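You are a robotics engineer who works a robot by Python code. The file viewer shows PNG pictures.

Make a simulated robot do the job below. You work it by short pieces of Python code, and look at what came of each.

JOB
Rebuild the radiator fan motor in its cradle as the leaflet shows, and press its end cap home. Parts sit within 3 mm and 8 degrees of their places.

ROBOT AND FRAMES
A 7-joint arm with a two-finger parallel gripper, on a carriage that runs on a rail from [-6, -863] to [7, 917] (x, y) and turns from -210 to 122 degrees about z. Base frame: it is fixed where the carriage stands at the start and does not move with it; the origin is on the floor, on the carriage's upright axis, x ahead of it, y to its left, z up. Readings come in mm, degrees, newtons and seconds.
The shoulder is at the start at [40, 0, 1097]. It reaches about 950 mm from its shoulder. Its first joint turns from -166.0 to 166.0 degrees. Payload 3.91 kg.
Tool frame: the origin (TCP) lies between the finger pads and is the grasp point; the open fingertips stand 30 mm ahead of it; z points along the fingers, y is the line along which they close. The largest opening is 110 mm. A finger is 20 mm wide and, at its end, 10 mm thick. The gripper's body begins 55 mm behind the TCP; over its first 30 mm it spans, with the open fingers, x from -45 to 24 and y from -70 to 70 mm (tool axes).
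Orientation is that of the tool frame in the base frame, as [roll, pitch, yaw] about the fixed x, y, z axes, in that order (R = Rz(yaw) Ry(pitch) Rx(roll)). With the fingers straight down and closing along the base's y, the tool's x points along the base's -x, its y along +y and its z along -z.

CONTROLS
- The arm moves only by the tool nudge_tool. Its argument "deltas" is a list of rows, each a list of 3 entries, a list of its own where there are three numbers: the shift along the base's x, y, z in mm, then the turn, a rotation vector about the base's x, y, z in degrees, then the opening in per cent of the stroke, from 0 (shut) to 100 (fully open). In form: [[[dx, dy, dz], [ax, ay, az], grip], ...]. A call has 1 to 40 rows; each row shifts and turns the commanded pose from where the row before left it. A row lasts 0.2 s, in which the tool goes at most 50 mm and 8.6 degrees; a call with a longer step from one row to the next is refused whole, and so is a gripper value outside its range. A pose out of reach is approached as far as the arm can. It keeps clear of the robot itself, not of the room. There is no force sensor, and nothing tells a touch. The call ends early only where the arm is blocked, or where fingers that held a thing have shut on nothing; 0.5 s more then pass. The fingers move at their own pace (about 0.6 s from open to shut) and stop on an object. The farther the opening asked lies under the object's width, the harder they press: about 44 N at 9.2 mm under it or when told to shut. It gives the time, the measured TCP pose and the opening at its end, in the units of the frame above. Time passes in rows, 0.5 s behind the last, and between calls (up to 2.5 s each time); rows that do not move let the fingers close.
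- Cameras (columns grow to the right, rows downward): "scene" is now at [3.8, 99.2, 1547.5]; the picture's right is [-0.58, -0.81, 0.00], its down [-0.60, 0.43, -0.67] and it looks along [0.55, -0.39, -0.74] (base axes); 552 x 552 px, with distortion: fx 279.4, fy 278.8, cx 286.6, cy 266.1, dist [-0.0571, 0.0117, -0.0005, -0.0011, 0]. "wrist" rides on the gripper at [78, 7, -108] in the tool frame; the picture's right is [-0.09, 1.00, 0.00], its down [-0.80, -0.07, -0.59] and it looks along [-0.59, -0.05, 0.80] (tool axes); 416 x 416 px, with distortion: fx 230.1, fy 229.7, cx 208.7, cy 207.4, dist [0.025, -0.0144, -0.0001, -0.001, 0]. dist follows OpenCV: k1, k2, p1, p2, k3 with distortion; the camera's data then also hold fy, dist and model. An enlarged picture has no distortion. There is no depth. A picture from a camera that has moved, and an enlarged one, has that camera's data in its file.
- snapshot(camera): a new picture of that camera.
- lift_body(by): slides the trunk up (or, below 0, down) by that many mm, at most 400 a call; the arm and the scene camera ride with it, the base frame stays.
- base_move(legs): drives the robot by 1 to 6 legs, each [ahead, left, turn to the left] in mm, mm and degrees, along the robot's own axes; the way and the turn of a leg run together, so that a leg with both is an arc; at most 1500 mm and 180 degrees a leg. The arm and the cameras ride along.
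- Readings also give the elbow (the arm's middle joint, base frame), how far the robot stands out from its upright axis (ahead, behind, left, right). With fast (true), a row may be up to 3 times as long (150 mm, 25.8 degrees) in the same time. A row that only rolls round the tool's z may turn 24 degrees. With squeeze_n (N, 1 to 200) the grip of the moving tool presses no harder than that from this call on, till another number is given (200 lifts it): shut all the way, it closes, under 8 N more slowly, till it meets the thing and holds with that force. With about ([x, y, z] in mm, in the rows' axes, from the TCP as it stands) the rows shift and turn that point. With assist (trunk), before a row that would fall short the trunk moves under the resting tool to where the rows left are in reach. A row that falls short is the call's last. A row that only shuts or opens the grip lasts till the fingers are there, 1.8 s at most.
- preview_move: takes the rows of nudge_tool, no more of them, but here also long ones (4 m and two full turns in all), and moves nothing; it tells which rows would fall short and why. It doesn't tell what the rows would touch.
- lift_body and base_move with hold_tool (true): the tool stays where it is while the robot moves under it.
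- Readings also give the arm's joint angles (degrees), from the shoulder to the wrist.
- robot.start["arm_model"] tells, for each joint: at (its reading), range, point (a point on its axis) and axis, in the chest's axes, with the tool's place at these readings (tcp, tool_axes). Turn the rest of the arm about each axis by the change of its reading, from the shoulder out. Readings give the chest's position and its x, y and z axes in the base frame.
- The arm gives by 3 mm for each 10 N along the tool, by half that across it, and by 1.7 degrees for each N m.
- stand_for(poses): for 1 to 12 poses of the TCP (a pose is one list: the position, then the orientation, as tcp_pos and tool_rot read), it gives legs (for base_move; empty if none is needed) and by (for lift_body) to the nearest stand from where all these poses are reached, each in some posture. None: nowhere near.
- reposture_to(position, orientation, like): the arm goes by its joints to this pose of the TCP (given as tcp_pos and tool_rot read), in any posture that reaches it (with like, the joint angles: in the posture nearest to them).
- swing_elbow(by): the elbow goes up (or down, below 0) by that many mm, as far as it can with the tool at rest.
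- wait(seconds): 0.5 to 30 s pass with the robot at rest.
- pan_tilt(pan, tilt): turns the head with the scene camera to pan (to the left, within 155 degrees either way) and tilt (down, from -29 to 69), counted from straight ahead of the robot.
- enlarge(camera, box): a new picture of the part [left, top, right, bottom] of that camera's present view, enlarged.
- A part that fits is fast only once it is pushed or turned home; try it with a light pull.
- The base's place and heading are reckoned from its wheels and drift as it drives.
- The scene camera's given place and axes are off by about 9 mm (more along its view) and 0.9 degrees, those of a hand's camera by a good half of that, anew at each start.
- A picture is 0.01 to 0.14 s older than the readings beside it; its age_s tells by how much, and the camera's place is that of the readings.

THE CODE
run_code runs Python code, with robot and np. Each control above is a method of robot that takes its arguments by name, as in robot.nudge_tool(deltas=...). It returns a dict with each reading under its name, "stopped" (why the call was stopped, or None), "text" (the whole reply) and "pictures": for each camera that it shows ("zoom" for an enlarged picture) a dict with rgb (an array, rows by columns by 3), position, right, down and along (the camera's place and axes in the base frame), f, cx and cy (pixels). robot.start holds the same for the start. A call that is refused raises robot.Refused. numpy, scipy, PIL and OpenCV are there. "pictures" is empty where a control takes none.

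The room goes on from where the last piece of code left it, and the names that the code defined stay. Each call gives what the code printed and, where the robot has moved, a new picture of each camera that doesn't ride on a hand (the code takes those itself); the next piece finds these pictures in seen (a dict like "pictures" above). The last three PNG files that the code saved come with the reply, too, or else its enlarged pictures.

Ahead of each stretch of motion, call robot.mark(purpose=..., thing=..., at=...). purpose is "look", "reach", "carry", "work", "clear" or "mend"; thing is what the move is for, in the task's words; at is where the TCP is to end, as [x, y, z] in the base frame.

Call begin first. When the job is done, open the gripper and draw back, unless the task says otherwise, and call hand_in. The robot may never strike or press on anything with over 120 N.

Request:
begin()

```text
The code runs in /workdir/runs/start0.
t: 0.0
tcp_pos: [52.3, -425.0, 1233.1]
tool_rot: [-180.0, -0.1, 180.0]
opening: 110.2
joint angles: [39.2, 6.7, -53.6, 97.5, 5.5, 78.6, -93.7]
elbow: [73.3, -66.6, 1472.0]
trunk travel left (down, up): [-542.0, 48.0]
robot x, y, heading: [-1.5, -1.5, -0.0]
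stands out: [209.0, 209.0, 1128.0, 1073.0]
chest position: [0.2, -0.5, 1096.3]
chest axes: [[1.0, 0.0, 0.0], [0.0, 1.0, 0.0], [0.0, 0.0, 1.0]]
head pan, tilt: [-35.4, 47.9]
at 0 s; pictures: scene
```

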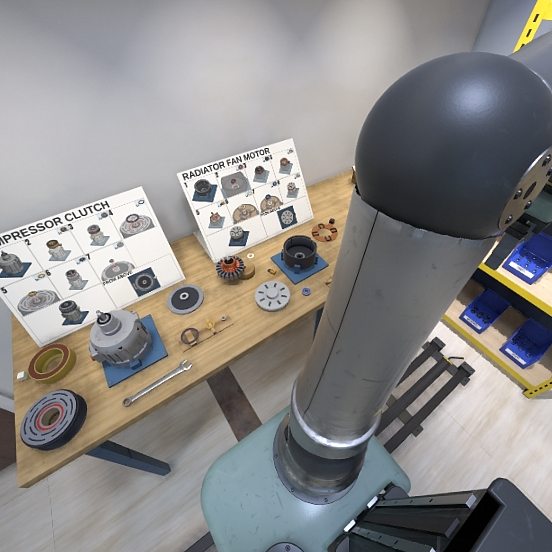

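```python
print(robot.start.keys())
print(robot.start['text'])
print(robot.start['arm_model'])
r=robot.enlarge(camera='scene',box=[170,130,320,280])
r2=robot.enlarge(camera='scene',box=[205,195,355,345])
print(r['text'])
w=robot.snapshot(camera='wrist')
from PIL import Image
Image.fromarray(r['pictures']['zoom']['rgb']).save('a.png')
Image.fromarray(r2['pictures']['zoom']['rgb']).save('b.png')
Image.fromarray(w['pictures']['wrist']['rgb']).save('c.png')
print({k:v for k,v in r['pictures']['zoom'].items() if k!='rgb'})
```

```text
dict_keys(['stopped', 'text', 't', 'tcp_pos', 'tool_rot', 'opening', 'joint angles', 'elbow', 'trunk travel left (down, up)', 'robot x, y, heading', 'stands out', 'chest position', 'chest axes', 'head pan, tilt', 'pictures', 'arm_model'])
t: 0.0
tcp_pos: [52.3, -425.0, 1233.1]
tool_rot: [-180.0, -0.1, 180.0]
opening: 110.2
joint angles: [39.2, 6.7, -53.6, 97.5, 5.5, 78.6, -93.7]
elbow: [73.3, -66.6, 1472.0]
trunk travel left (down, up): [-542.0, 48.0]
robot x, y, heading: [-1.5, -1.5, -0.0]
stands out: [209.0, 209.0, 1128.0, 1073.0]
chest position: [0.2, -0.5, 1096.3]
chest axes: [[1.0, 0.0, 0.0], [0.0, 1.0, 0.0], [0.0, 0.0, 1.0]]
head pan, tilt: [-35.4, 47.9]
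{'at': [39.19, 6.67, -53.6, 97.47, 5.46, 78.59, -93.69], 'range': [[-164.0, 164.0], [-84.0, 118.0], [-147.0, 147.0], [2.0, 147.0], [-164.0, 164.0], [-115.0, 115.0], [-172.0, 172.0]], 'point': [[40.0, 0.0, -160.0], [40.0, 0.0, 0.0], [50.3, -8.4, 113.2], [72.2, -65.5, 374.8], [68.1, -185.9, 389.0], [52.6, -425.4, 340.6], [52.6, -425.4, 270.6]], 'axis': [[0.0, 0.0, -1.0], [0.6319, 0.7751, 0.0], [0.09, -0.0734, 0.9932], [0.9946, -0.0453, -0.0934], [-0.0631, -0.9783, -0.1974], [0.9979, -0.0643, -0.0001], [-0.0001, -0.0004, -1.0]], 'slides': [False, False, False, False, False, False, False], 'tcp': [52.6, -425.5, 135.6], 'tool_axes': [[-1.0, -0.0001, 0.0001], [-0.0001, 1.0, -0.0004], [-0.0001, -0.0004, -1.0]]}
3.60 times; it has an f, cx and cy of its own
{'position': array([   3.8,   99.2, 1547.5]), 'right': array([-0.5798, -0.8148,  0.    ]), 'down': array([-0.6042,  0.4299, -0.6709]), 'along': array([ 0.5466, -0.389 , -0.7415]), 'f': 1005.6, 'cx': 428.9, 'cy': 501.0, 'age_s': 0.13}
at 0 s; pictures: a.png, b.png, c.png
```

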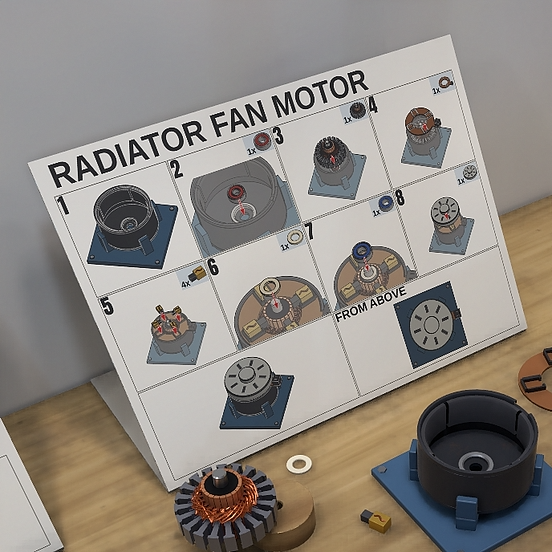

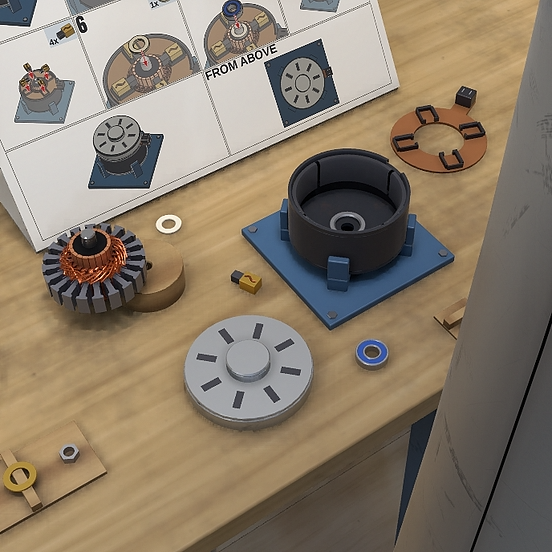

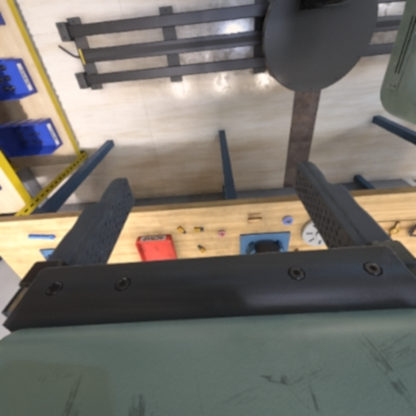

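```python
def zoom(cam,box,name=None,scale=1):
    r=robot.enlarge(camera=cam,box=[float(b) for b in box])
    p=r['pictures']['zoom']
    if name:
        im=Image.fromarray(p['rgb'])
        if scale!=1: im=im.resize((int(im.width*scale),int(im.height*scale)),Image.LANCZOS)
        im.save(name)
    return p
z1=zoom('scene',[185,155,255,225],'a.png',1.7)
z2=zoom('scene',[240,145,310,215],'b.png',1.7)
z3=zoom('scene',[195,190,265,260],'c.png',1.7)
```

```text
at 0 s; pictures: a.png, b.png, c.png
```

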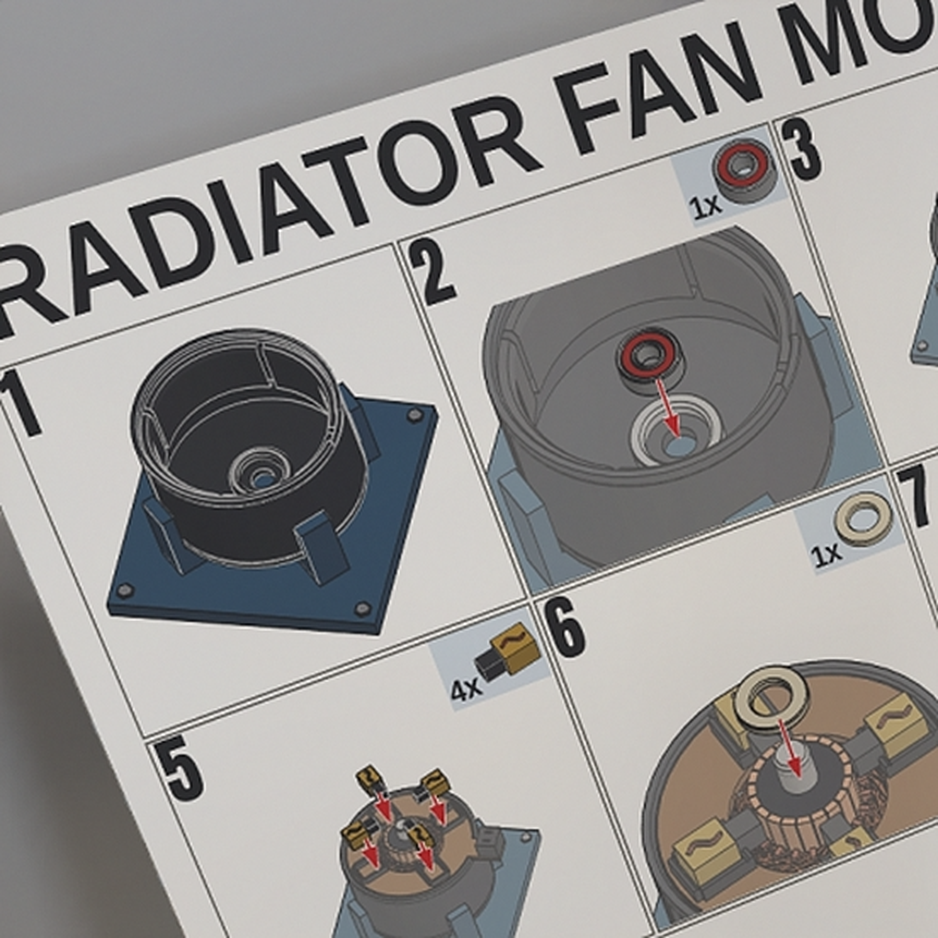

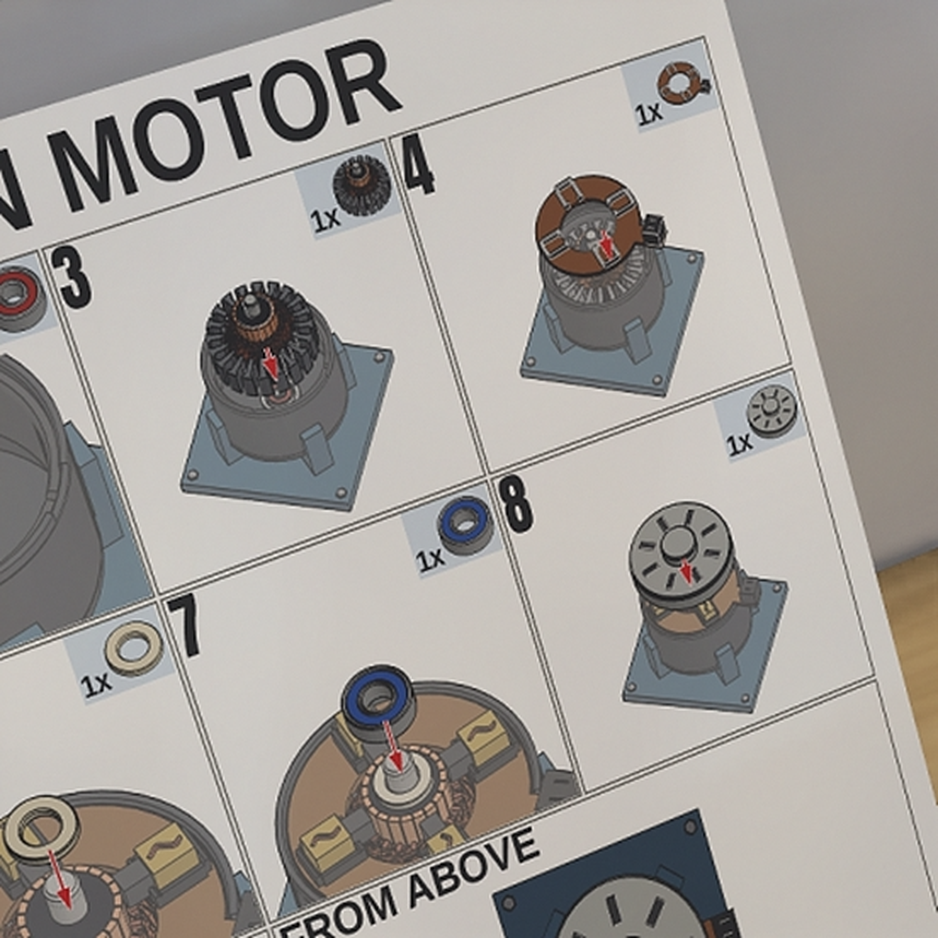

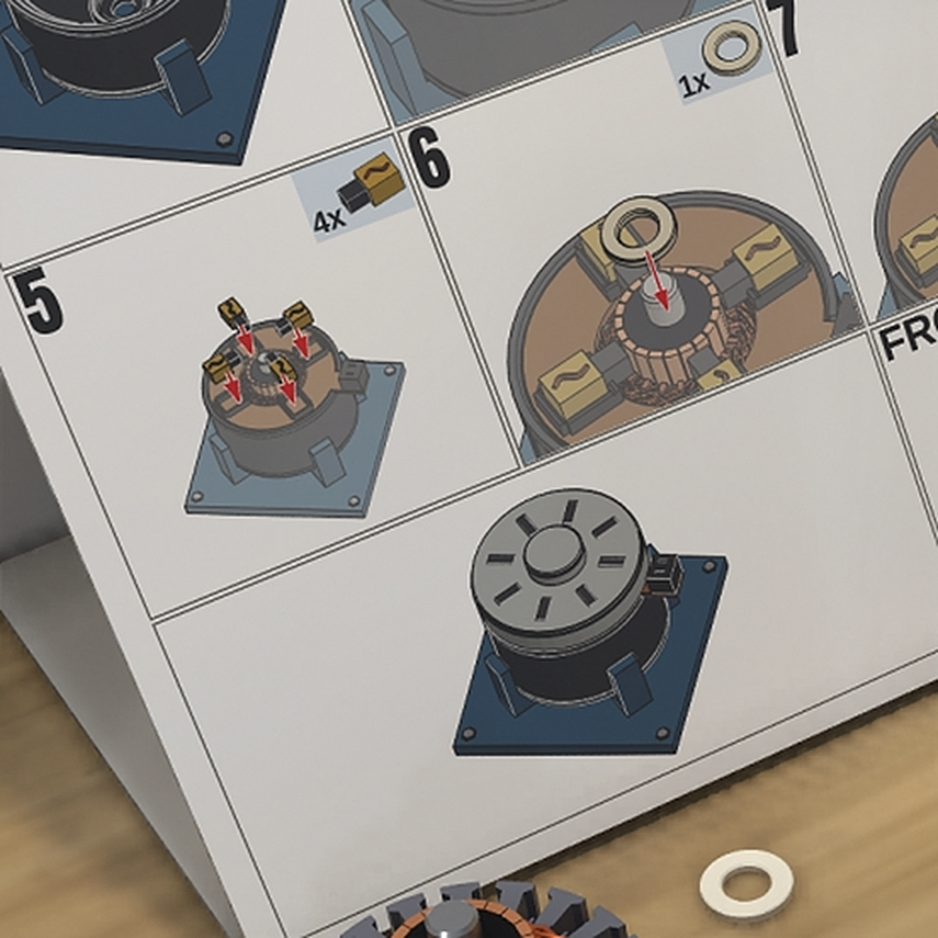

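```python
z1=zoom('wrist',[130,180,240,290],'a.png',2)
z2=zoom('wrist',[225,175,335,285],'b.png',2)
z3=zoom('scene',[255,180,325,250],'c.png',1.7)
print({k:v for k,v in w['pictures']['wrist'].items() if k!='rgb'})
print({k:v for k,v in robot.start['pictures']['scene'].items() if k!='rgb'})
```

```text
{'position': array([ -25.5, -417.4, 1339.8]), 'right': array([ 8.86e-02,  9.96e-01, -4.00e-04]), 'down': array([ 0.8012, -0.071 ,  0.5942]), 'along': array([ 0.5919, -0.0529, -0.8043]), 'f': 230.1, 'cx': 208.7, 'cy': 207.4, 'fy': 229.7, 'dist': array([ 0.025 , -0.0144, -0.0001, -0.001 ,  0.    ]), 'model': 'radial', 'age_s': 0.104}
{'position': array([   3.8,   99.2, 1547.5]), 'right': array([-0.5798, -0.8148,  0.    ]), 'down': array([-0.6042,  0.4299, -0.6709]), 'along': array([ 0.5466, -0.389 , -0.7415]), 'f': 279.4, 'cx': 286.6, 'cy': 266.1, 'fy': 278.8, 'dist': array([-0.0571,  0.0117, -0.0005, -0.0011,  0.    ]), 'model': 'radial', 'age_s': 0.13}
at 0 s; pictures: a.png, b.png, c.png
```

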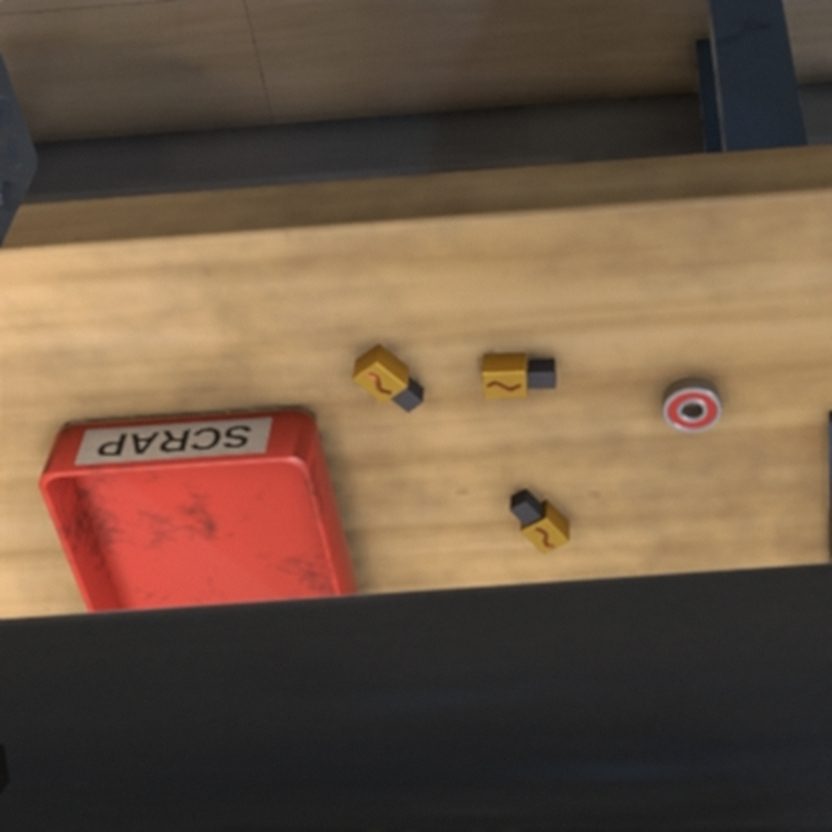

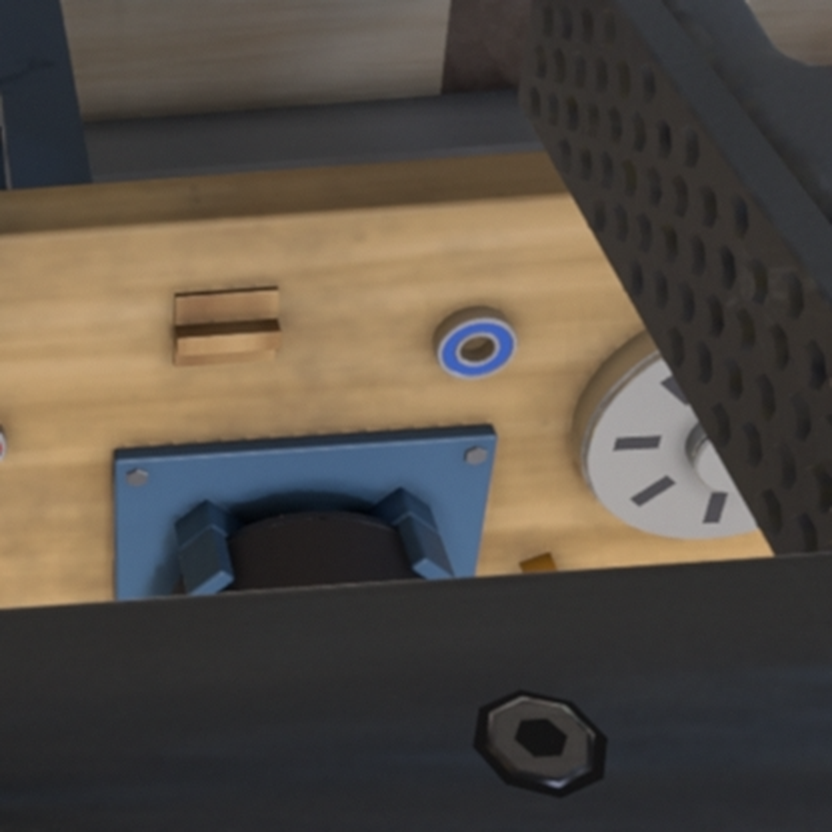

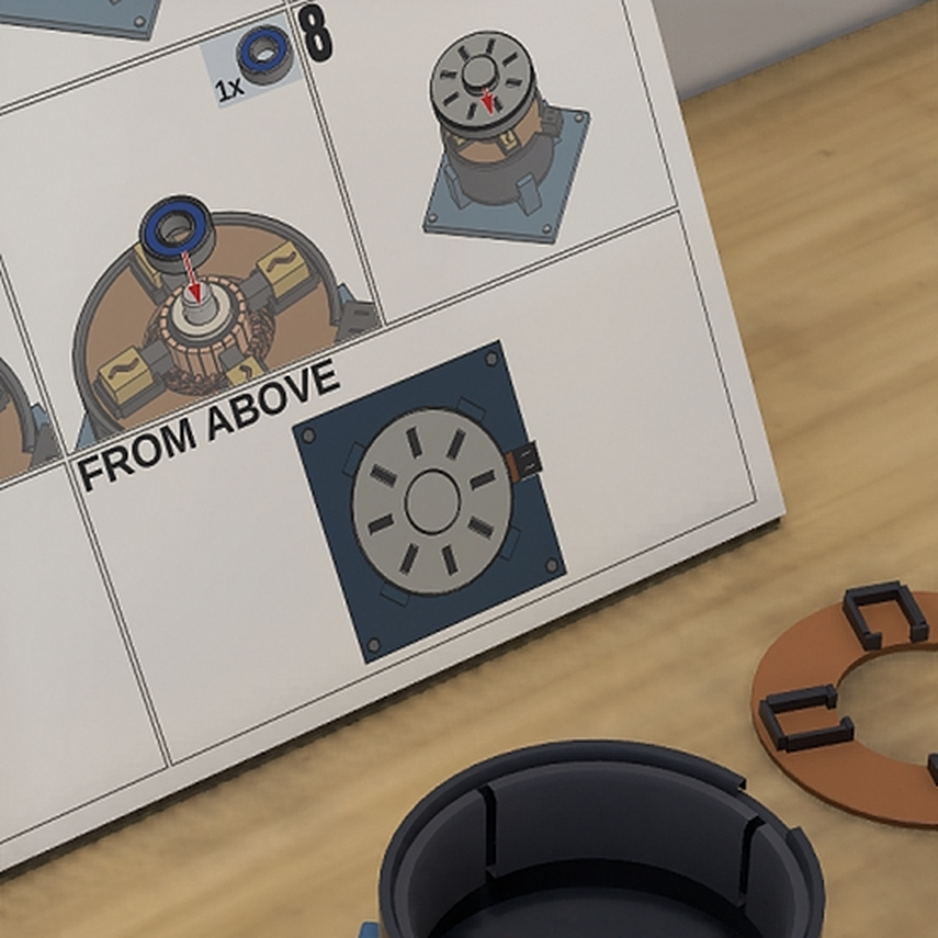

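```python
import cv2
from scipy.spatial.transform import Rotation as Rot
np.set_printoptions(precision=2,suppress=True,linewidth=160)
def camR(p):
    R=np.array([p['right'],p['down'],p['along']],float).T
    u,s,vt=np.linalg.svd(R); return u@vt
def ray(p,u,v,s=1):
    u=(u+0.5)/s-0.5; v=(v+0.5)/s-0.5
    fy=p.get('fy',p['f'])
    if 'dist' in p:
        K=np.array([[p['f'],0,p['cx']],[0,fy,p['cy']],[0,0,1.]])
        x,y=cv2.undistortPoints(np.array([[[u,v]]],float),K,np.array(p['dist'],float))[0,0]
    else: x,y=(u-p['cx'])/p['f'],(v-p['cy'])/fy
    d=camR(p)@np.array([x,y,1.]); return np.array(p['position'],float),d/np.linalg.norm(d)
def onz(p,u,v,z,s=1):
    o,d=ray(p,u,v,s); return o+d*(z-o[2])/d[2]
def proj(p,P,s=1):
    P=np.atleast_2d(P); c=(P-np.array(p['position']))@camR(p)
    x=c[:,0]/c[:,2]; y=c[:,1]/c[:,2]
    if 'dist' in p:
        k1,k2,p1,p2,k3=p['dist']; r2=x*x+y*y; k=1+k1*r2+k2*r2**2+k3*r2**3
        x,y=x*k+2*p1*x*y+p2*(r2+2*x*x), y*k+p1*(r2+2*y*y)+2*p2*x*y
    uv=np.c_[p['f']*x+p['cx'],p.get('fy',p['f'])*y+p['cy']]
    return (uv+0.5)*s-0.5
def tri(rays):
    A=np.zeros((3,3));b=np.zeros(3)
    for o,d in rays:
        M=np.eye(3)-np.outer(d,d);A+=M;b+=M@o
    P=np.linalg.solve(A,b)
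    return P,[round(float(np.linalg.norm(np.cross(P-o,d))),2) for o,d in rays]
W0a,W0b=z1,z2
S0=r2['pictures']['zoom']
for n,a,b in [('blue',(372,352),(477,347)),('bolt',(332,314),(476,455)),('bolt2',(443,253),(137,477))]:
    print(n,tri([ray(S0,*a),ray(W0b,*b,s=2)]))
Sa=zoom('scene',[265,220,335,290],'a.png',1.7)
Sb=zoom('scene',[205,235,275,305],'b.png',1.7)
Sc=zoom('scene',[295,195,365,265],'c.png',1.7)
```

```text
blue (array([ 383.06, -244.26,  871.87]), [1.57, 1.57])
bolt (array([ 432.69, -239.83,  874.79]), [1.76, 1.76])
bolt2 (array([ 431.94, -363.11,  875.07]), [1.26, 1.26])
at 0 s; pictures: a.png, b.png, c.png
```

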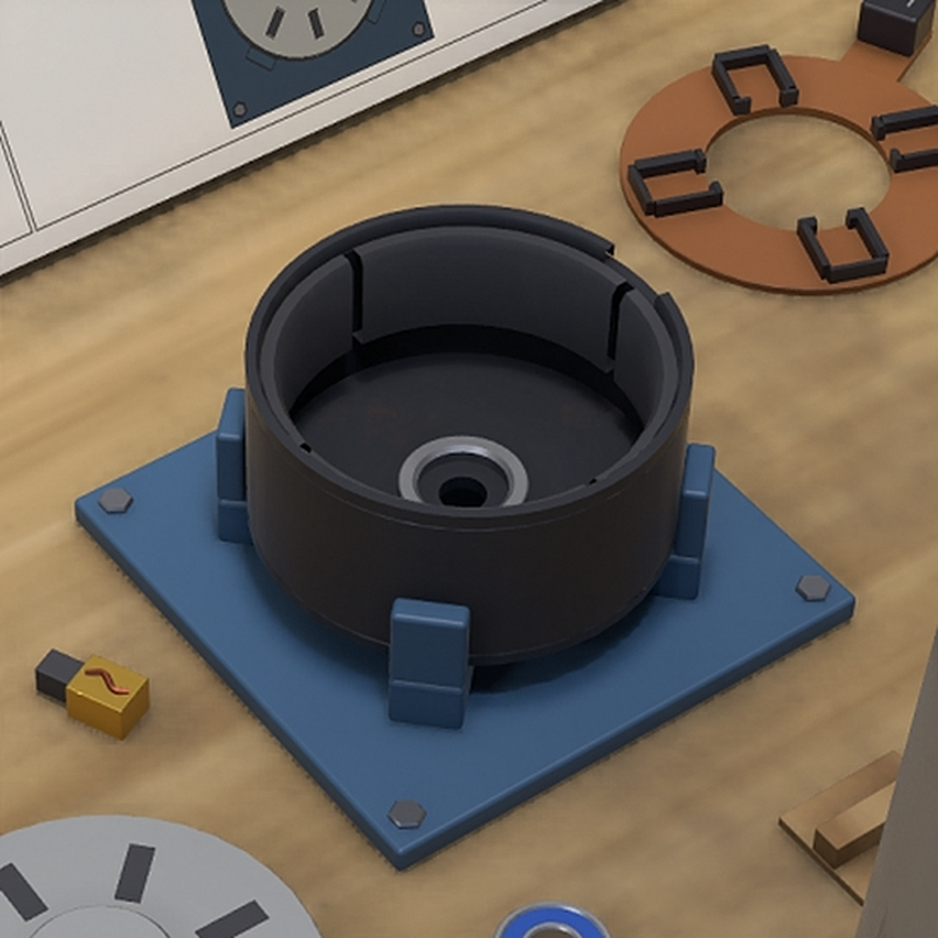

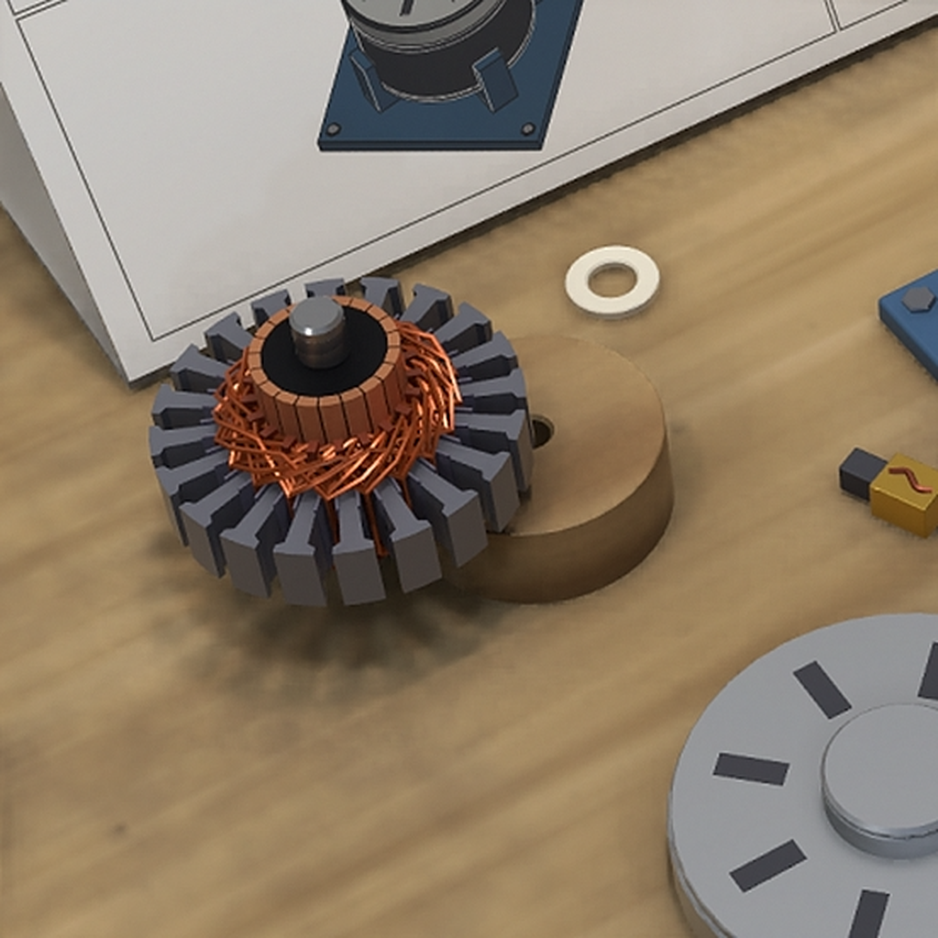

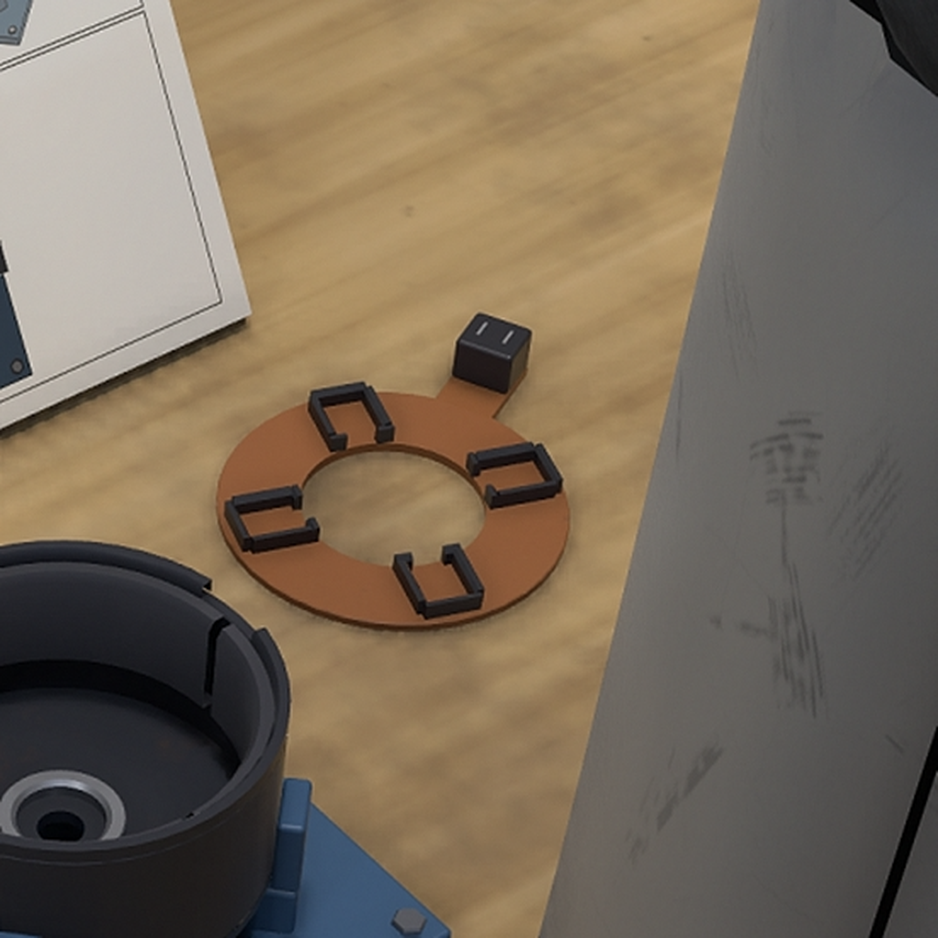

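```python
ZT=864
print('red',onz(W0a,692,410,ZT+7,2), np.linalg.norm(onz(W0a,663,410,ZT+7,2)-onz(W0a,722,410,ZT+7,2)))
for n,uv in dict(b1=(381,383),b2=(504,385),b3=(545,537)).items(): print(n,onz(W0a,*uv,ZT+12,2))
print('b4',onz(Sa,108,682,ZT+12,1.7))
print('washer',onz(Sb,613,279,ZT+2,1.7),np.linalg.norm(onz(Sb,566,279,ZT+2,1.7)-onz(Sb,660,279,ZT+2,1.7)))
print('plate',onz(Sc,393,505,ZT+2,1.7),np.linalg.norm(onz(Sc,217,500,ZT+2,1.7)-onz(Sc,570,512,ZT+2,1.7)))
print('cap',onz(S0,248,363,ZT+15))
print('bolts',[onz(Sa,*uv,875,1.7) for uv in [(114,499),(406,813),(812,587)]])
for z in (930,940,950,960): print('arm top',onz(Sb,317,315,z,1.7))
for z in (880,890,900): print('block',onz(Sb,535,430,z,1.7))
print('shadow',onz(Sb,350,570,864,1.7))
pv=robot.preview_move(deltas=[[[370,10,-250],[0,0,0],50]])
print(pv['text'])
```

```text
red [ 414.28 -420.77  871.  ] 21.60408844615206
b1 [ 386.65 -530.85  876.  ]
b2 [ 391.49 -487.12  876.  ]
b3 [ 471.02 -480.78  876.  ]
b4 [ 507.33 -205.81  876.  ]
washer [ 616.02 -186.05  866.  ] 24.045739215068306
plate [ 561.77 -470.17  866.  ] 97.87245311678353
cap [ 430.39 -152.52  879.  ]
bolts [array([ 557.98, -241.19,  875.  ]), array([ 434.22, -240.32,  875.  ]), array([ 433.79, -364.04,  875.  ])]
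arm top [587.96 -97.99 930.  ]
arm top [578.5 -94.8 940. ]
arm top [569.04 -91.6  950.  ]
arm top [559.58 -88.41 960.  ]
block [ 570.37 -138.95  880.  ]
block [ 561.88 -135.38  890.  ]
block [ 553.39 -131.81  900.  ]
shadow [570.31 -86.23 864.  ]
every row is in reach
at 0 s; pictures: scene
```

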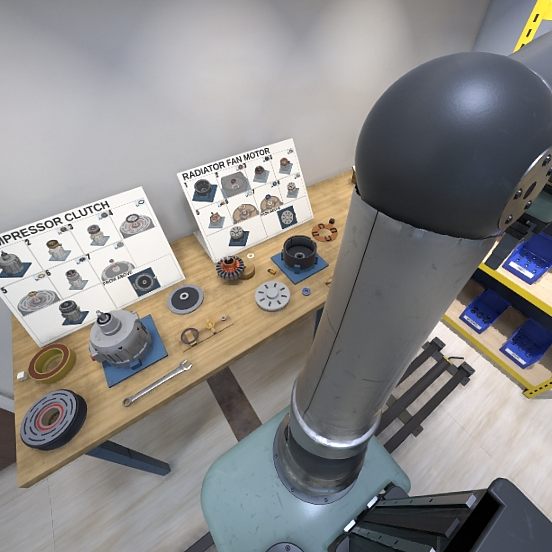

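```python
F0a=zoom('wrist',[45,165,155,275],'a.png',2)
F0b=zoom('wrist',[285,150,395,260],'b.png',2)
W0=w['pictures']['wrist']
st=robot.start
def toolT(r):
    return np.array(r['tcp_pos'],float),Rot.from_euler('xyz',r['tool_rot'],degrees=True).as_matrix()
print(w.keys()); print(w['text'])
p,R=toolT(st)
for P in [(10,-55,30),(-10,-55,30),(10,-55,0),(-10,-55,0),(10,-65,30)]: print(P,proj(F0a,p+R@np.array(P),2))
for P in [(10,55,30),(-10,55,30),(10,55,0),(-10,55,0),(10,65,30)]: print(P,proj(F0b,p+R@np.array(P),2))
print(R.T@(W0['position']-p), R.T@camR(W0))
```

```text
dict_keys(['stopped', 'text', 'taken', 'pictures'])
taken
(10, -55, 30) [[592.24  65.71]]
(-10, -55, 30) [[656.86 252.81]]
(10, -55, 0) [[472.88 258.91]]
(-10, -55, 0) [[558.57 461.73]]
(10, -65, 30) [[481.66  74.63]]
(10, 55, 30) [[57.26 76.08]]
(-10, 55, 30) [[ 29.78 277.8 ]]
(10, 55, 0) [[180.09 258.56]]
(-10, 55, 0) [[136.93 480.22]]
(10, 65, 30) [[177.68  66.37]]
[  77.99    7.6  -106.56] [[-0.09 -0.8  -0.59]
 [ 1.   -0.07 -0.05]
 [ 0.   -0.6   0.8 ]]
at 0 s; pictures: a.png, b.png
```

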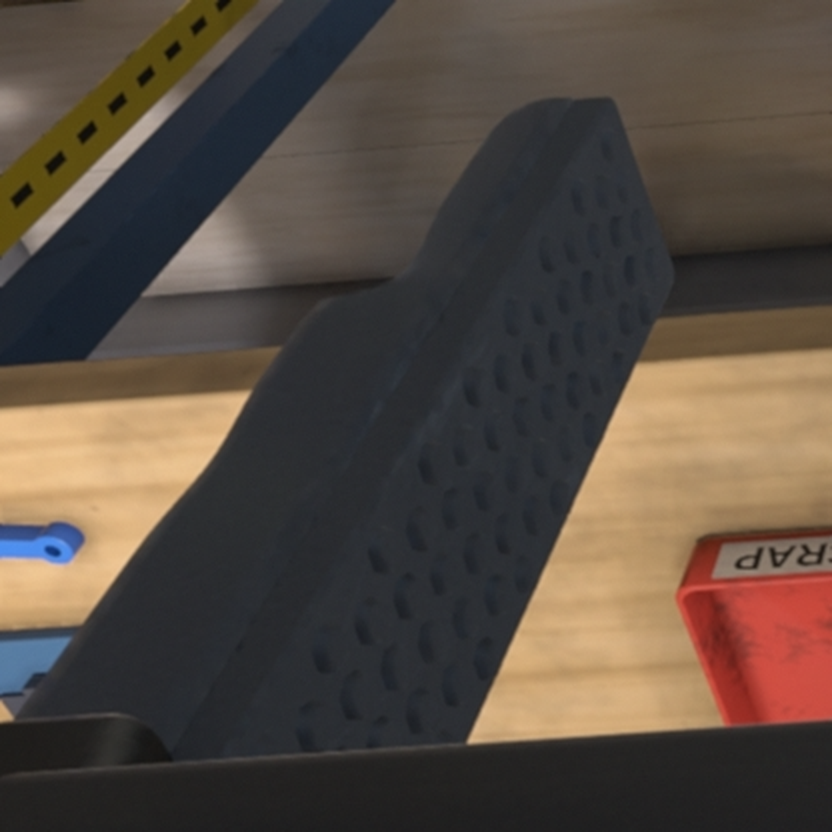

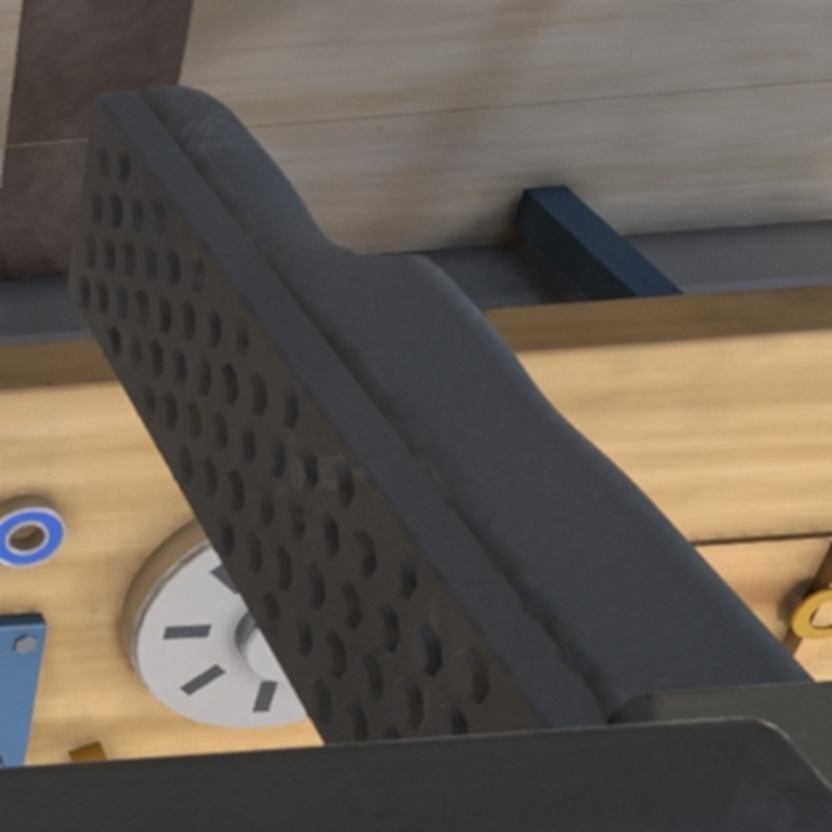

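```python
R0=np.diag([-1.,1,-1])
def Rz(a): return Rot.from_euler('z',a,degrees=True).as_matrix()
cmd={'p':np.array([52.5,-425.3,1231.9]),'R':R0.copy(),'g':100.}
LOG=[]
def plan(wps,R=None,g=None,v=200.,w=35.,blend=40.,gspan=(0,1),rspan=(0,1),nmin=2):
    # smooth rows through waypoints (corners rounded); g in mm
    pts=[cmd['p'].copy()]+[np.array(x,float) for x in wps]
    path=[pts[0]]
    for i in range(1,len(pts)-1):
        a,b,c=pts[i-1],pts[i],pts[i+1]
        la,lc=np.linalg.norm(b-a),np.linalg.norm(c-b)
        A=b+(a-b)/la*min(blend,la/2);C=b+(c-b)/lc*min(blend,lc/2)
        for t in np.linspace(0,1,12): path.append((1-t)**2*A+2*t*(1-t)*b+t*t*C)
    path.append(pts[-1]);path=np.array(path)
    s=np.r_[0,np.cumsum(np.linalg.norm(np.diff(path,axis=0),axis=1))];L=s[-1]
    R=cmd['R'] if R is None else R
    rv=Rot.from_matrix(R@cmd['R'].T).as_rotvec(degrees=True)
    g1=cmd['g'] if g is None else g/1.1
    n=max(nmin,int(np.ceil(L/v/0.2*1.34)),int(np.ceil(np.linalg.norm(rv)/w/0.2*1.34/(rspan[1]-rspan[0]))))
    def prof(t,a=0.25):
        t=np.clip(t,0,1);vm=1/(1-a)
        return np.where(t<a,vm*t*t/(2*a),np.where(t>1-a,1-vm*(1-t)**2/(2*a),vm*(t-a/2)))
    t=np.linspace(0,1,n+1);u=prof(t)
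    P=np.c_[[np.interp(u*L,s,path[:,k]) for k in range(3)]].T if L>0 else np.tile(pts[0],(n+1,1))
    ur=prof((t-rspan[0])/(rspan[1]-rspan[0]))
    ug=np.clip((t-gspan[0])/(gspan[1]-gspan[0]),0,1)
    # keep grip steps over 4 mm so that none is left out
    G=[];last=cmd['g']
    for i in range(1,n+1):
        want=cmd['g']+(g1-cmd['g'])*ug[i]
        if abs(want-last)>=3.7 or ug[i]>=1:
            last=g1 if abs(g1-want)<3.7 else want
        G.append(float(last))
    rows=[[(P[i+1]-P[i]).tolist(),(rv*(ur[i+1]-ur[i])).tolist(),G[i]] for i in range(n)]
    return rows,pts[-1],R,g1
def show(r):
    print('t',r['t'],'stopped',r['stopped'],'tcp',np.array(r['tcp_pos']),'cmd',cmd['p'],'rot',r['tool_rot'],'open',r['opening'],'q',r['joint angles'],'chest',r['chest position'])
def go(wps,R=None,g=None,squeeze=None,**k):
    global last
    rows,p,R,g1=plan(wps,R,g,**k)
    assert len(rows)<=40,len(rows)
    pv=robot.preview_move(deltas=rows)
    assert 'every row is in reach' in pv['text'],pv['text']
    kw={} if squeeze is None else {'squeeze_n':squeeze}
    r=robot.nudge_tool(deltas=rows,**kw)
    cmd.update(p=p,R=R,g=g1);last=r;LOG.append((dict(cmd),r));show(r);return r
def grip(mm,squeeze=None,extra=0):
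    global last
    kw={} if squeeze is None else {'squeeze_n':squeeze}
    r=robot.nudge_tool(deltas=[[[0,0,0],[0,0,0],mm/1.1]]*(1+extra),**kw)
    cmd['g']=mm/1.1;last=r;LOG.append((dict(cmd),r));show(r);return r
def snap(cam='wrist',name=None,scale=2):
    p=robot.snapshot(camera=cam)['pictures'][cam]
    if name:
        im=Image.fromarray(p['rgb']); im.resize((int(im.width*scale),int(im.height*scale)),Image.LANCZOS).save(name)
    return p
robot.mark(purpose='reach',thing='red bearing',at=[414,-421,896])
r=go([[390,-421,1075]],g=80)
print(r['text'])
W1=snap('wrist','a.png')
p,R=toolT(r);print(W1['position'],R.T@(W1['position']-p),W1['right'],W1['along'])
```

```text
t 3.1 stopped None tcp [ 389.1 -421.2 1075.1] cmd [ 390. -421. 1075.] rot [180.0, -0.2, 179.9] open 79.9 q [24.2, 32.6, -37.3, 89.8, 20.8, 65.0, -65.9] chest [0.2, -0.5, 1096.1]
t: 3.1
tcp_pos: [389.1, -421.2, 1075.1]
tool_rot: [180.0, -0.2, 179.9]
opening: 79.9
joint angles: [24.2, 32.6, -37.3, 89.8, 20.8, 65.0, -65.9]
elbow: [240.9, -119.4, 1403.2]
joints allow a turn about the tool's z of: [270.0, -120.0]
trunk travel left (down, up): [-542.0, 48.0]
robot x, y, heading: [-1.5, -1.5, -0.0]
stands out: [442.0, 209.0, 1128.0, 1073.0]
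chest position: [0.2, -0.5, 1096.1]
chest axes: [[1.0, 0.0, 0.0], [0.0, 1.0, 0.0], [0.0, 0.0, 1.0]]
head pan, tilt: [-35.4, 47.9]
[ 311.7 -414.3 1182.2] [  77.79    6.76 -106.83] [ 0.09  1.   -0.  ] [ 0.59 -0.05 -0.81]
at 3 s; pictures: scene, a.png
```

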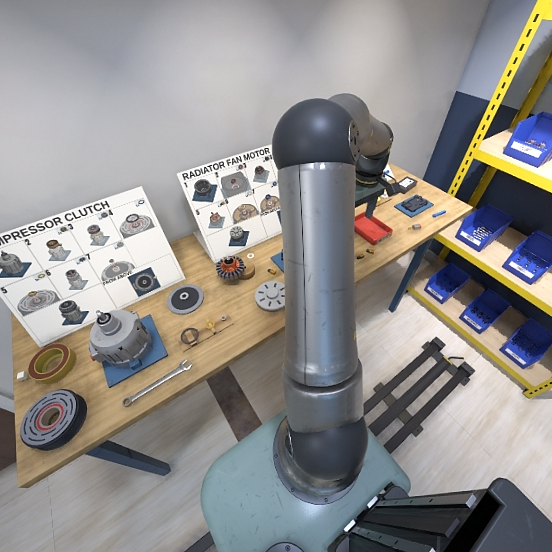

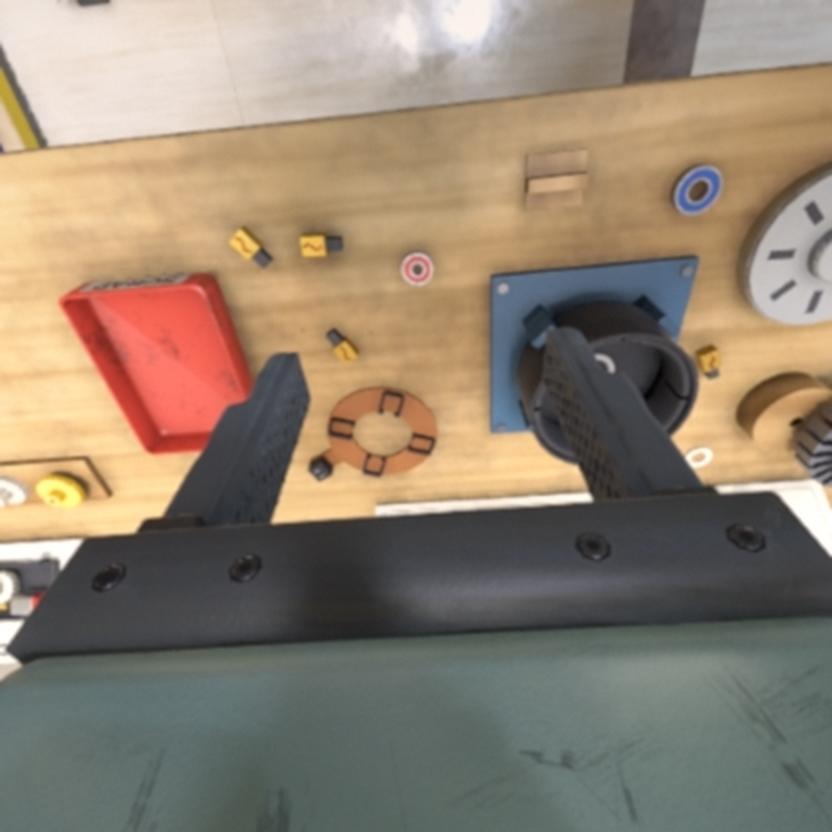

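```python
import time
def mosaic(cam='wrist',box=(0,0,416,280),tile=70,step=66):
    x0,y0,x1,y1=box;T=[]
    xs=np.linspace(x0,x1-tile,max(1,int(np.ceil((x1-x0-tile)/step))+1));ys=np.linspace(y0,y1-tile,max(1,int(np.ceil((y1-y0-tile)/step))+1))
    for y in np.round(ys):
        for x in np.round(xs): T.append(zoom(cam,[x,y,x+tile,y+tile]))
    f=float(np.median([t['f'] for t in T]));n=T[0]['rgb'].shape[0]
    lo=np.min([[-t['cx']/t['f'],-t['cy']/t['f']] for t in T],0);hi=np.max([[(n-t['cx'])/t['f'],(n-t['cy'])/t['f']] for t in T],0)
    cx,cy=-lo*f;Wd,Hd=np.ceil((hi-lo)*f).astype(int)
    acc=np.zeros((Hd,Wd,3),np.float32);ws=np.zeros((Hd,Wd),np.float32)
    e=np.minimum(np.arange(n),np.arange(n)[::-1]).astype(np.float32);e=np.clip(e/12,0,1);wt=np.outer(e,e)
    for t in T:
        k=f/t['f'];M=np.array([[k,0,cx-k*t['cx']],[0,k,cy-k*t['cy']]])
        a=cv2.warpAffine(t['rgb'].astype(np.float32),M,(int(Wd),int(Hd)),flags=cv2.INTER_CUBIC,borderMode=cv2.BORDER_REPLICATE);b=cv2.warpAffine(wt,M,(int(Wd),int(Hd)))
        acc+=a*b[...,None];ws+=b
    out=dict(T[0]);out.update(rgb=np.clip(acc/np.maximum(ws,1e-4)[...,None],0,255).astype(np.uint8),f=f,cx=cx,cy=cy,read=last,cmd=dict(cmd));return out
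def crop(p,u,v,half,name=None,size=900,gamma=1.):
    s=size/(2*half);M=np.array([[s,0,size/2-s*u],[0,s,size/2-s*v]])
    src=p['rgb'] if s>=0.8 else cv2.GaussianBlur(p['rgb'],(0,0),0.4/s)
    im=cv2.warpAffine(src,M,(size,size),flags=cv2.INTER_CUBIC)
    if gamma!=1: im=(255*(im/255.)**gamma).astype(np.uint8)
    q=dict(p);q.update(rgb=im,f=p['f']*s,cx=s*(p['cx']-u)+size/2,cy=s*(p['cy']-v)+size/2)
    if name: Image.fromarray(im).save(name)
    return q
t0=time.time();M1=mosaic();print(time.time()-t0,M1['rgb'].shape,M1['f'],M1['cx'],M1['cy'],M1['position'])
c1=crop(M1,900,1000,450,'a.png');c2=crop(M1,1800,930,470,'b.png');c3=crop(M1,2280,1300,220,'c.png')
```

```text
19.156739711761475 (1672, 2475, 3) 1372.4 1237.4947041420119 1238.0012809055704 [ 311.7 -414.3 1182.2]
at 3 s; pictures: a.png, b.png, c.png
```

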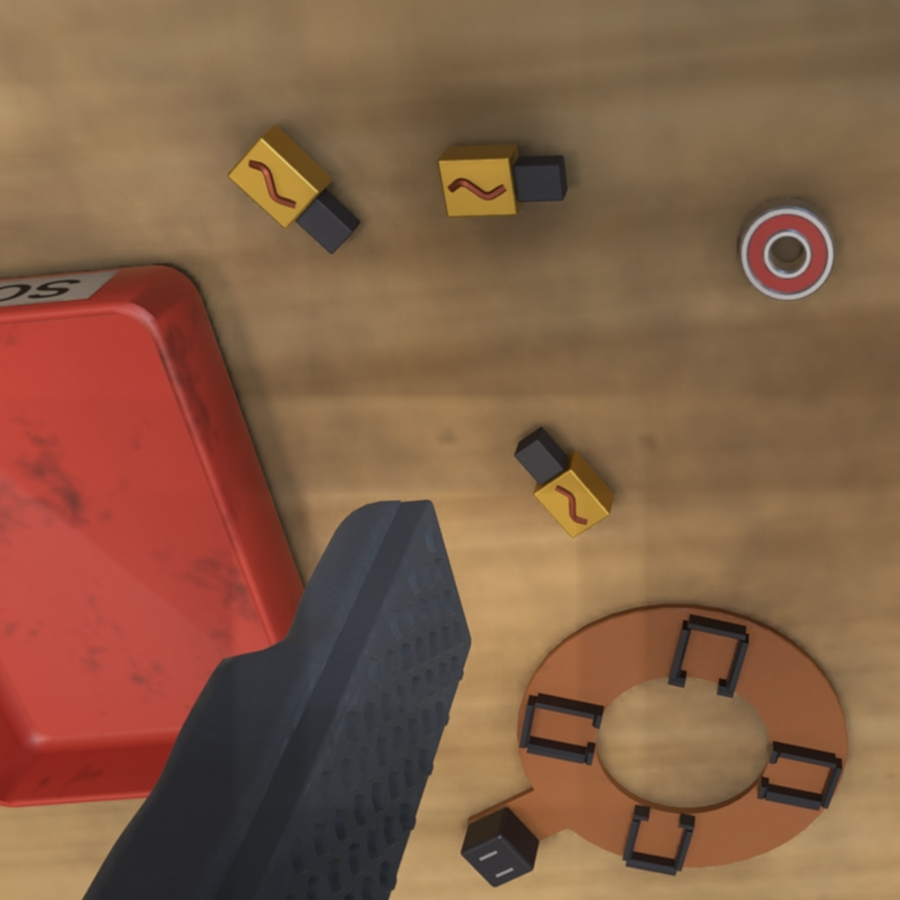

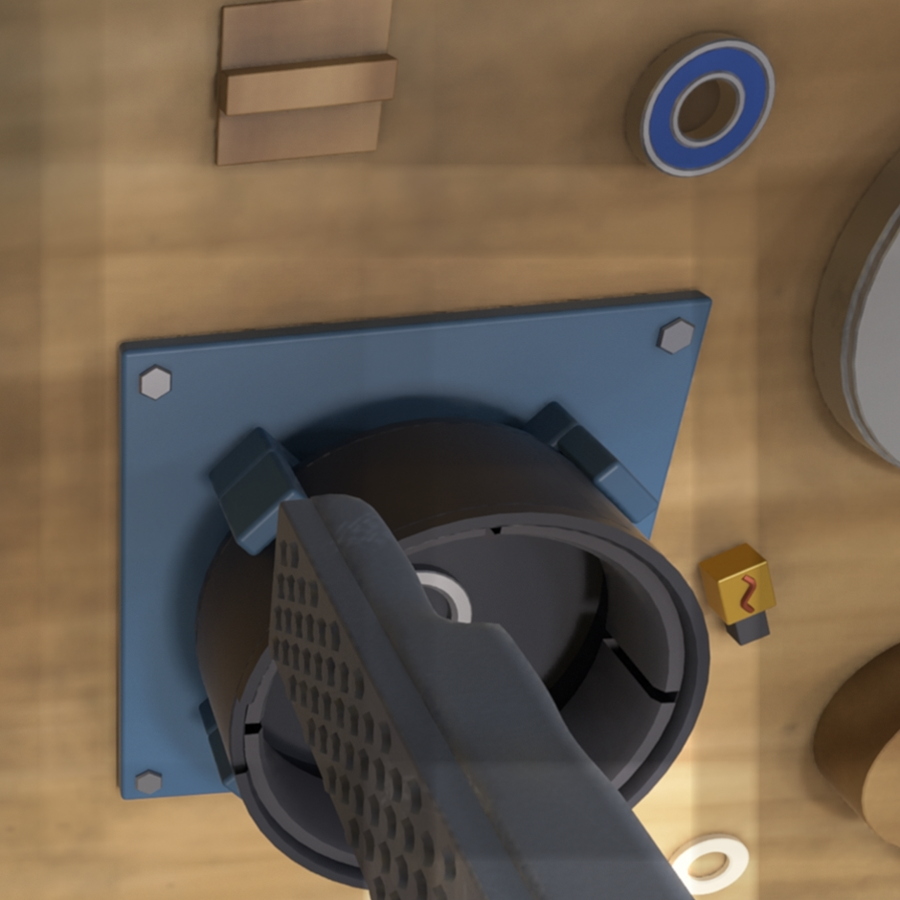

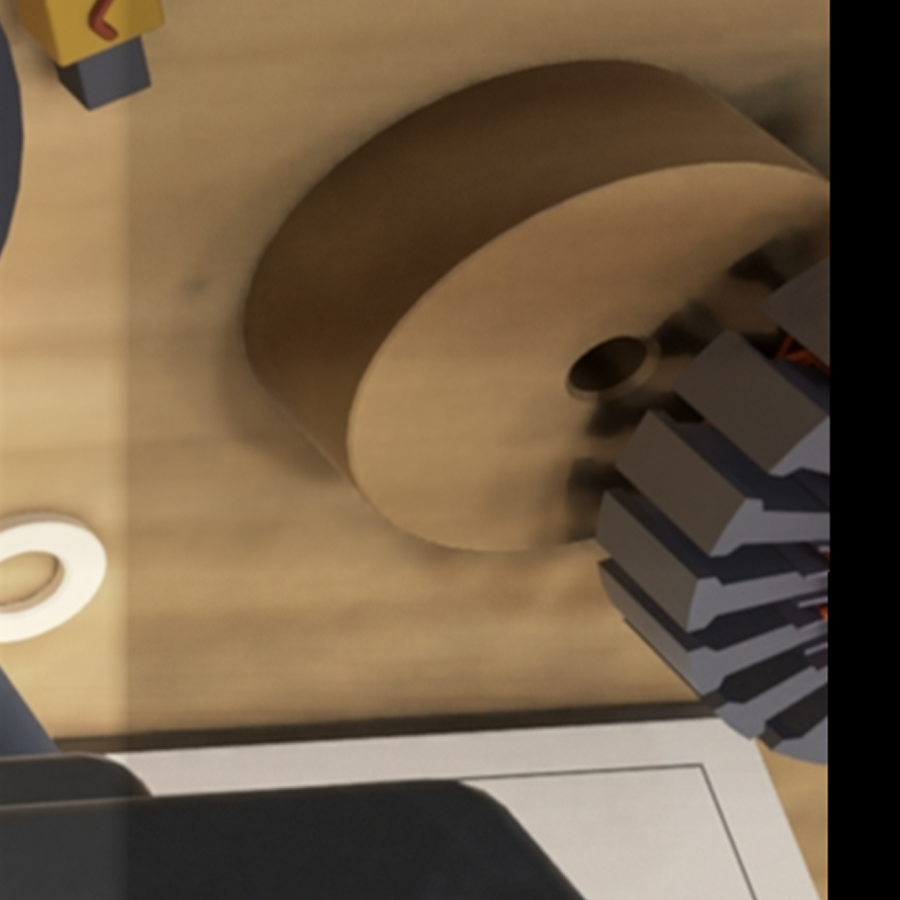

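```python
print(tri([ray(c1,787,254),ray(W0a,692,410,2)]))
print(tri([ray(c2,155,383),ray(W0b,137,477,2)]))
print(tri([ray(c2,676,336),ray(W0b,476,455,2)]))
r=go([[413,-421,945]],g=40,v=150)
M2=mosaic()
p,R=toolT(r);print(M2['position'],R.T@(M2['position']-p))
Image.fromarray(M2['rgb']).resize((1238,836),Image.LANCZOS).save('a.png')
u,v=proj(M2,[414,-421,871])[0]
c4=crop(M2,u,v+100,330,'b.png')
```

```text
(array([ 417.4 , -422.54,  867.83]), [1.75, 1.75])
(array([ 436.03, -363.87,  868.75]), [1.78, 1.78])
(array([ 436.61, -238.42,  867.17]), [1.56, 1.56])
t 4.8 stopped None tcp [ 413.1 -421.   943.7] cmd [ 413. -421.  945.] rot [-179.9, -0.1, 179.9] open 39.9 q [26.3, 44.0, -32.1, 92.8, 27.9, 51.4, -68.8] chest [0.2, -0.5, 1095.9]
[ 334.9 -414.1 1051.7] [  78.4     6.58 -107.87]
at 5 s; pictures: scene, a.png, b.png
```

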